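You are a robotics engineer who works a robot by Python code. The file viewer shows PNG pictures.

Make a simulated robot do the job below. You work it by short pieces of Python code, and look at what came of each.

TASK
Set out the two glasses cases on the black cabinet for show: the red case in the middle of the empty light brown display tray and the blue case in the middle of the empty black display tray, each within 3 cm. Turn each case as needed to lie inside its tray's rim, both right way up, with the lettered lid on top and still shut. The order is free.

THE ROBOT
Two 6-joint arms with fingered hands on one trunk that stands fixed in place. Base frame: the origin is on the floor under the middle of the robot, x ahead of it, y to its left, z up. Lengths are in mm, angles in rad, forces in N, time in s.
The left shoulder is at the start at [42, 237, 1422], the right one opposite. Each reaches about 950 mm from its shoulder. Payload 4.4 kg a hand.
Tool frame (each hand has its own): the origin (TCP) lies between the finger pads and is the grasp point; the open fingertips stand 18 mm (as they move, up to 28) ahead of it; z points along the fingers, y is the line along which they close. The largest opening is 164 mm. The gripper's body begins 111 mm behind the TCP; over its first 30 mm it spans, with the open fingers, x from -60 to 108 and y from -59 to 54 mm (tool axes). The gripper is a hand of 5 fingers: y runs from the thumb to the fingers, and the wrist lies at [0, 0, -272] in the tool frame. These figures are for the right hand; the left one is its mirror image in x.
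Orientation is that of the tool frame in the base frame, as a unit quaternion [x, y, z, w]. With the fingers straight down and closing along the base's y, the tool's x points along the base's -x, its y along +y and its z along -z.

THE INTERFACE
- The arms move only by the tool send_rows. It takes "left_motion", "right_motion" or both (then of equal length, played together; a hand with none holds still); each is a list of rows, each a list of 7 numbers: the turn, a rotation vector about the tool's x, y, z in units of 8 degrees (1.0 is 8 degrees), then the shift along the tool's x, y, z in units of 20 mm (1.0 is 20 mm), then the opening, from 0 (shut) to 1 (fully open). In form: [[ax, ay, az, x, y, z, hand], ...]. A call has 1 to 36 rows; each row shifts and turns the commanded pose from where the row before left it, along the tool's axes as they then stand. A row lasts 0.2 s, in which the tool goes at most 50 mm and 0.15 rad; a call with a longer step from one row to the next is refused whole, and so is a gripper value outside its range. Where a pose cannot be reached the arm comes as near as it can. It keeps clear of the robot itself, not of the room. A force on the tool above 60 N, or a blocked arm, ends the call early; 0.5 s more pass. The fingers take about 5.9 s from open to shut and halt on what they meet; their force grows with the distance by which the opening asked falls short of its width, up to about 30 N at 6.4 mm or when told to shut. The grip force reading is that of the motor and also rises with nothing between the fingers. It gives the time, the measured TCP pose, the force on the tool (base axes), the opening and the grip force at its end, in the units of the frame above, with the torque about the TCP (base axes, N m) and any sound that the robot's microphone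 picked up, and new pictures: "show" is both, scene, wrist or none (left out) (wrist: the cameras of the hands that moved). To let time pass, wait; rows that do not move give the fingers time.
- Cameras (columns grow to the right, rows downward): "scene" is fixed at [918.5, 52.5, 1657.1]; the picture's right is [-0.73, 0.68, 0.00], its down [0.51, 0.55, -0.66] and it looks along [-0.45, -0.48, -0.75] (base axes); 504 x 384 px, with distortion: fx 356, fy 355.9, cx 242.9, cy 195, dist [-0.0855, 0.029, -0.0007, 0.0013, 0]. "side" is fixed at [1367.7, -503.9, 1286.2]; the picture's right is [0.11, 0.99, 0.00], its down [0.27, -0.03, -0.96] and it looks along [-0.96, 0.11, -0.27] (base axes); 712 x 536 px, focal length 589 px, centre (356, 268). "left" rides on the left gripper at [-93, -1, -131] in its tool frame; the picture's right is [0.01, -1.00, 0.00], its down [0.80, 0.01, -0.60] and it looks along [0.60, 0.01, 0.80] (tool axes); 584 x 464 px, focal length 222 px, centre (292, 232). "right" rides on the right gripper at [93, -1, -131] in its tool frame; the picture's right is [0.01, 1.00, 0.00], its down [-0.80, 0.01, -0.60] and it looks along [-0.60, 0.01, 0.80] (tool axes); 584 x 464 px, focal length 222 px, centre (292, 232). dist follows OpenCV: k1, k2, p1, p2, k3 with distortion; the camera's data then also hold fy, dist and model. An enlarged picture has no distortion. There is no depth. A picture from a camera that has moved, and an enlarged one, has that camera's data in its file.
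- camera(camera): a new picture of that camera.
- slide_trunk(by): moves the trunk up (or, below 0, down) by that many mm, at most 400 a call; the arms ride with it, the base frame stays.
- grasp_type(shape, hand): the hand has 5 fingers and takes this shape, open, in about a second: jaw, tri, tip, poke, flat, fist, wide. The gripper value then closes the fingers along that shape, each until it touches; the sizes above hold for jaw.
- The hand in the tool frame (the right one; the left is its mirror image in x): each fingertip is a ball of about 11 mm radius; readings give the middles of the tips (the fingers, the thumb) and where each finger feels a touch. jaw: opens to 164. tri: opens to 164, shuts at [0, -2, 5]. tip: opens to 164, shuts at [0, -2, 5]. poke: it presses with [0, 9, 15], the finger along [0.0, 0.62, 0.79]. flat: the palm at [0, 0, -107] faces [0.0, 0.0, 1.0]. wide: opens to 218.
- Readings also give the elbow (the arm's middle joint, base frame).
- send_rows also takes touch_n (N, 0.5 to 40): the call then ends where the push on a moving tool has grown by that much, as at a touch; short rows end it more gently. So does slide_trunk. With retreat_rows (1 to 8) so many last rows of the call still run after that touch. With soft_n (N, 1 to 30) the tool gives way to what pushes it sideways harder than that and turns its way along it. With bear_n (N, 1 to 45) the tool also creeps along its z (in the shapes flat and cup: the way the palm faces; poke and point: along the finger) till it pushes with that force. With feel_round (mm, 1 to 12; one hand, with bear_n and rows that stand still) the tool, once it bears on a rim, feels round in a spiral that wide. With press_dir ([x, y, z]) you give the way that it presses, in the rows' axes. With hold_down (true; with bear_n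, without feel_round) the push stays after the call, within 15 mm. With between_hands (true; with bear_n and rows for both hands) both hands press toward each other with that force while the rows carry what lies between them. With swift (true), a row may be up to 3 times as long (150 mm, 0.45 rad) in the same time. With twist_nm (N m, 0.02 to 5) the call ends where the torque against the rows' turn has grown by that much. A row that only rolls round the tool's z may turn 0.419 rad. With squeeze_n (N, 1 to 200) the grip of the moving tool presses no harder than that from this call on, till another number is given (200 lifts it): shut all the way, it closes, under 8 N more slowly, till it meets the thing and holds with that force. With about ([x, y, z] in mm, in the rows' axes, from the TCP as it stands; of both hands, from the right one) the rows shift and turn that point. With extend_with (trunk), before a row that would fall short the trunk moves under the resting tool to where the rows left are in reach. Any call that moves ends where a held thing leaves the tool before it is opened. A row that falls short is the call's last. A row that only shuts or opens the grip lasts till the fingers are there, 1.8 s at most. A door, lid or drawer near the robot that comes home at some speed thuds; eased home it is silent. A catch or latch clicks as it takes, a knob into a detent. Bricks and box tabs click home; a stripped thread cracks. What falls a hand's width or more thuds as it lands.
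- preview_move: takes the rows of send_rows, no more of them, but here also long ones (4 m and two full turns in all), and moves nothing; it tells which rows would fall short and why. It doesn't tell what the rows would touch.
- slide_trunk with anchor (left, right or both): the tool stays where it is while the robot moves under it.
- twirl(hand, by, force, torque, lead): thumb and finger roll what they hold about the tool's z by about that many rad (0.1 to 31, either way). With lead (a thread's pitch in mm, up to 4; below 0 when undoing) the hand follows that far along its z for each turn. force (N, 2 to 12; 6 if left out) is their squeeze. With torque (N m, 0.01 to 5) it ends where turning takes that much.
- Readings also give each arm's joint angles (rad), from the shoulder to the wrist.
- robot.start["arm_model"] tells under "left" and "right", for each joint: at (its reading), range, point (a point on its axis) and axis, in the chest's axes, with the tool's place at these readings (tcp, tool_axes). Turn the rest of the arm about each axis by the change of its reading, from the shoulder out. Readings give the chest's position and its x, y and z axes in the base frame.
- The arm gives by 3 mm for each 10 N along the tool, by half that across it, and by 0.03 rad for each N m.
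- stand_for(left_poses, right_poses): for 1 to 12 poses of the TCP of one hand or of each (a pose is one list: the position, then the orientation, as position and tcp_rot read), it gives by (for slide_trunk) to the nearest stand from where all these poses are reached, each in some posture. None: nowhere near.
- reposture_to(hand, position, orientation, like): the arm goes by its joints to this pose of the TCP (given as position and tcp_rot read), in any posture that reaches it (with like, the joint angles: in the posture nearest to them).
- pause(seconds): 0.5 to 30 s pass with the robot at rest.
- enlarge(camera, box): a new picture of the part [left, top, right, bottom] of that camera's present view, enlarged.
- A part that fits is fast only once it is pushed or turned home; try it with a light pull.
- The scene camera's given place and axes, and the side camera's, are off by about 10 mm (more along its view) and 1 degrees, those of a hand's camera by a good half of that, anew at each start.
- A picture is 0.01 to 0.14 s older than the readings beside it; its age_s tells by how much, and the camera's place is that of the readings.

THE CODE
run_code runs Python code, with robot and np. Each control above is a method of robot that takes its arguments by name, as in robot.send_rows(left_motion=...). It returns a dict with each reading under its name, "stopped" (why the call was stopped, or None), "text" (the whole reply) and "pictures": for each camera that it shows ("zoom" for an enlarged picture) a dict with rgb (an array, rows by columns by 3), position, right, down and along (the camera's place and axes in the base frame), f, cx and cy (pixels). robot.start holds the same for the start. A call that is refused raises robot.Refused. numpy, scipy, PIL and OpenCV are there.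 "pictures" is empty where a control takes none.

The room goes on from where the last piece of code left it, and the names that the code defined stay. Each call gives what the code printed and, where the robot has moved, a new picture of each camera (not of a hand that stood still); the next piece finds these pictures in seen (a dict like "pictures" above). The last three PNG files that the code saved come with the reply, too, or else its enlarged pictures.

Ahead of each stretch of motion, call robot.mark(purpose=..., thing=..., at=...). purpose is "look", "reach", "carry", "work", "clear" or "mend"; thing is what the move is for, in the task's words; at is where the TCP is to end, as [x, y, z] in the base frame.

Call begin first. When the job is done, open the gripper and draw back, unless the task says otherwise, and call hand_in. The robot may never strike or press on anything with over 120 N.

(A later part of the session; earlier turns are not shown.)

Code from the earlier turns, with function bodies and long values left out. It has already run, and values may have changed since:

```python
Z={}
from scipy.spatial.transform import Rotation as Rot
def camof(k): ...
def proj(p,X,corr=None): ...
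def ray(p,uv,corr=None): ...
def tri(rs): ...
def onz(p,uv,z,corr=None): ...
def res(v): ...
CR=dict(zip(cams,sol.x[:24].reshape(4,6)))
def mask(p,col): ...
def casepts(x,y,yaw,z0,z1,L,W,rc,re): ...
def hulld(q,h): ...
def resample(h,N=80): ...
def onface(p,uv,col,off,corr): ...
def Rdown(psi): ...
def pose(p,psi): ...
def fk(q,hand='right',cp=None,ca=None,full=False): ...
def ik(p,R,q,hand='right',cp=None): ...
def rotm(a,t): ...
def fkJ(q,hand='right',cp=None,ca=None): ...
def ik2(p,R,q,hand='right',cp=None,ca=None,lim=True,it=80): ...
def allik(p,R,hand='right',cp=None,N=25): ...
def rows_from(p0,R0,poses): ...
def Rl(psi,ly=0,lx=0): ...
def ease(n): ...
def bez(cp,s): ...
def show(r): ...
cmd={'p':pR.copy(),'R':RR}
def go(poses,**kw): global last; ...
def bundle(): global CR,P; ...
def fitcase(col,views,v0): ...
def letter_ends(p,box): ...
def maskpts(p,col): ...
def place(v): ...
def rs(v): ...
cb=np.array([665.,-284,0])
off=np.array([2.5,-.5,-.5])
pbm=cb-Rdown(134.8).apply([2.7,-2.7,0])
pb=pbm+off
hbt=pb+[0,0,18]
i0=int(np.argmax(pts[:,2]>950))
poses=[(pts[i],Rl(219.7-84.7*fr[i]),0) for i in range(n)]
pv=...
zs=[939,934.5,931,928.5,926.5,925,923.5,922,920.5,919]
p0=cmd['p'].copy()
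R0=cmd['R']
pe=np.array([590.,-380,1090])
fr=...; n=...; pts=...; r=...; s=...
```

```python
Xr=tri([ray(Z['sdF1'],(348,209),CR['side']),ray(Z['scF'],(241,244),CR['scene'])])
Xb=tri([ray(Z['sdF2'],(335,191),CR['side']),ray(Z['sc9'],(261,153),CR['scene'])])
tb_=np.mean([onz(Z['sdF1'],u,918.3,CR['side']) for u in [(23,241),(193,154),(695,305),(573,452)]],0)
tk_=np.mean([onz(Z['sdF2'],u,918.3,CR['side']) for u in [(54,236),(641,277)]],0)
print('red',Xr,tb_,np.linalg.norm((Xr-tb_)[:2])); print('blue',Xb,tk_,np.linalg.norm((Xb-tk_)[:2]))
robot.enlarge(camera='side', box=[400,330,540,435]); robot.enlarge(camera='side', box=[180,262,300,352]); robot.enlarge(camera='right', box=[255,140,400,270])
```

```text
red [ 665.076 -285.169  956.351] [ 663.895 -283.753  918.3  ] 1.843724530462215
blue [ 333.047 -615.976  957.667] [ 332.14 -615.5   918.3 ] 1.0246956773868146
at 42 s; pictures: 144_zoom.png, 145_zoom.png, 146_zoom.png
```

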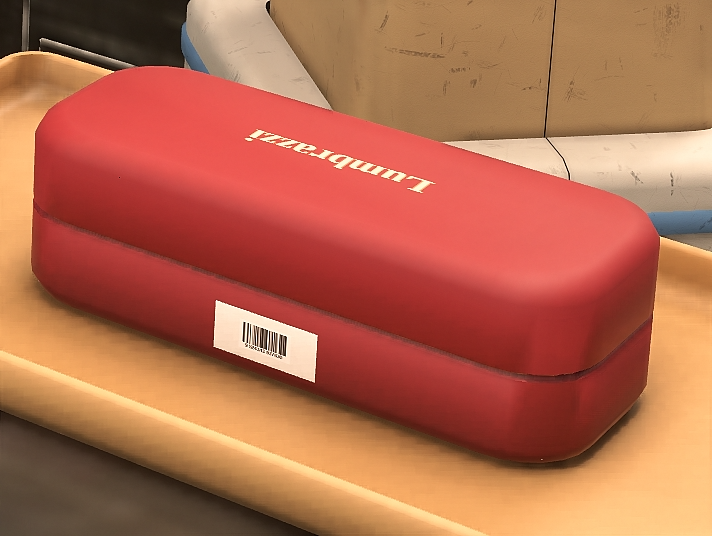

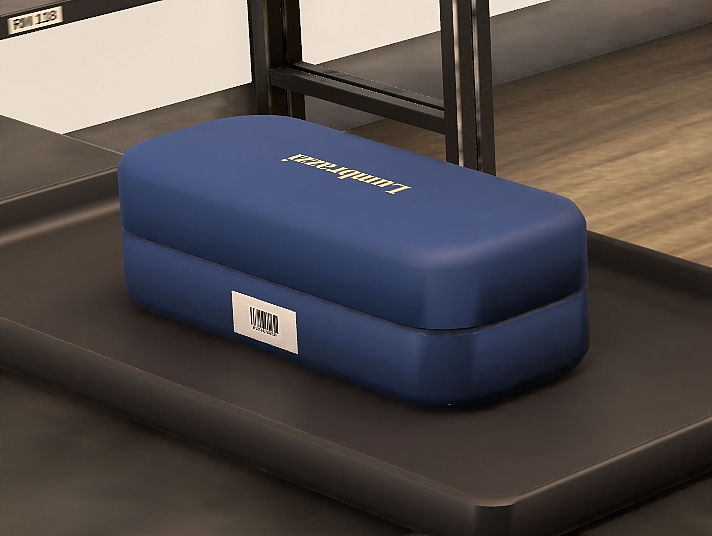

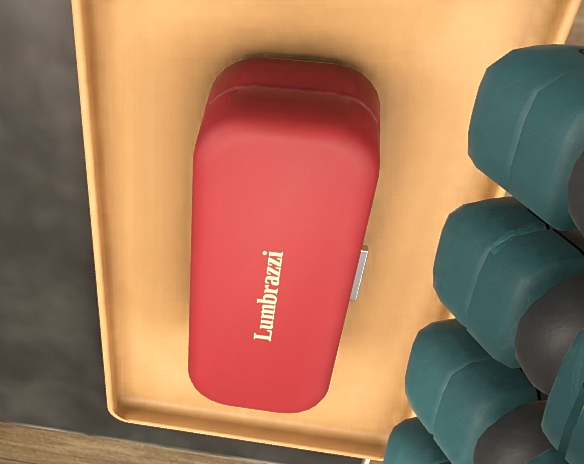

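Request:
hand_in()

```text
Handed in.
```

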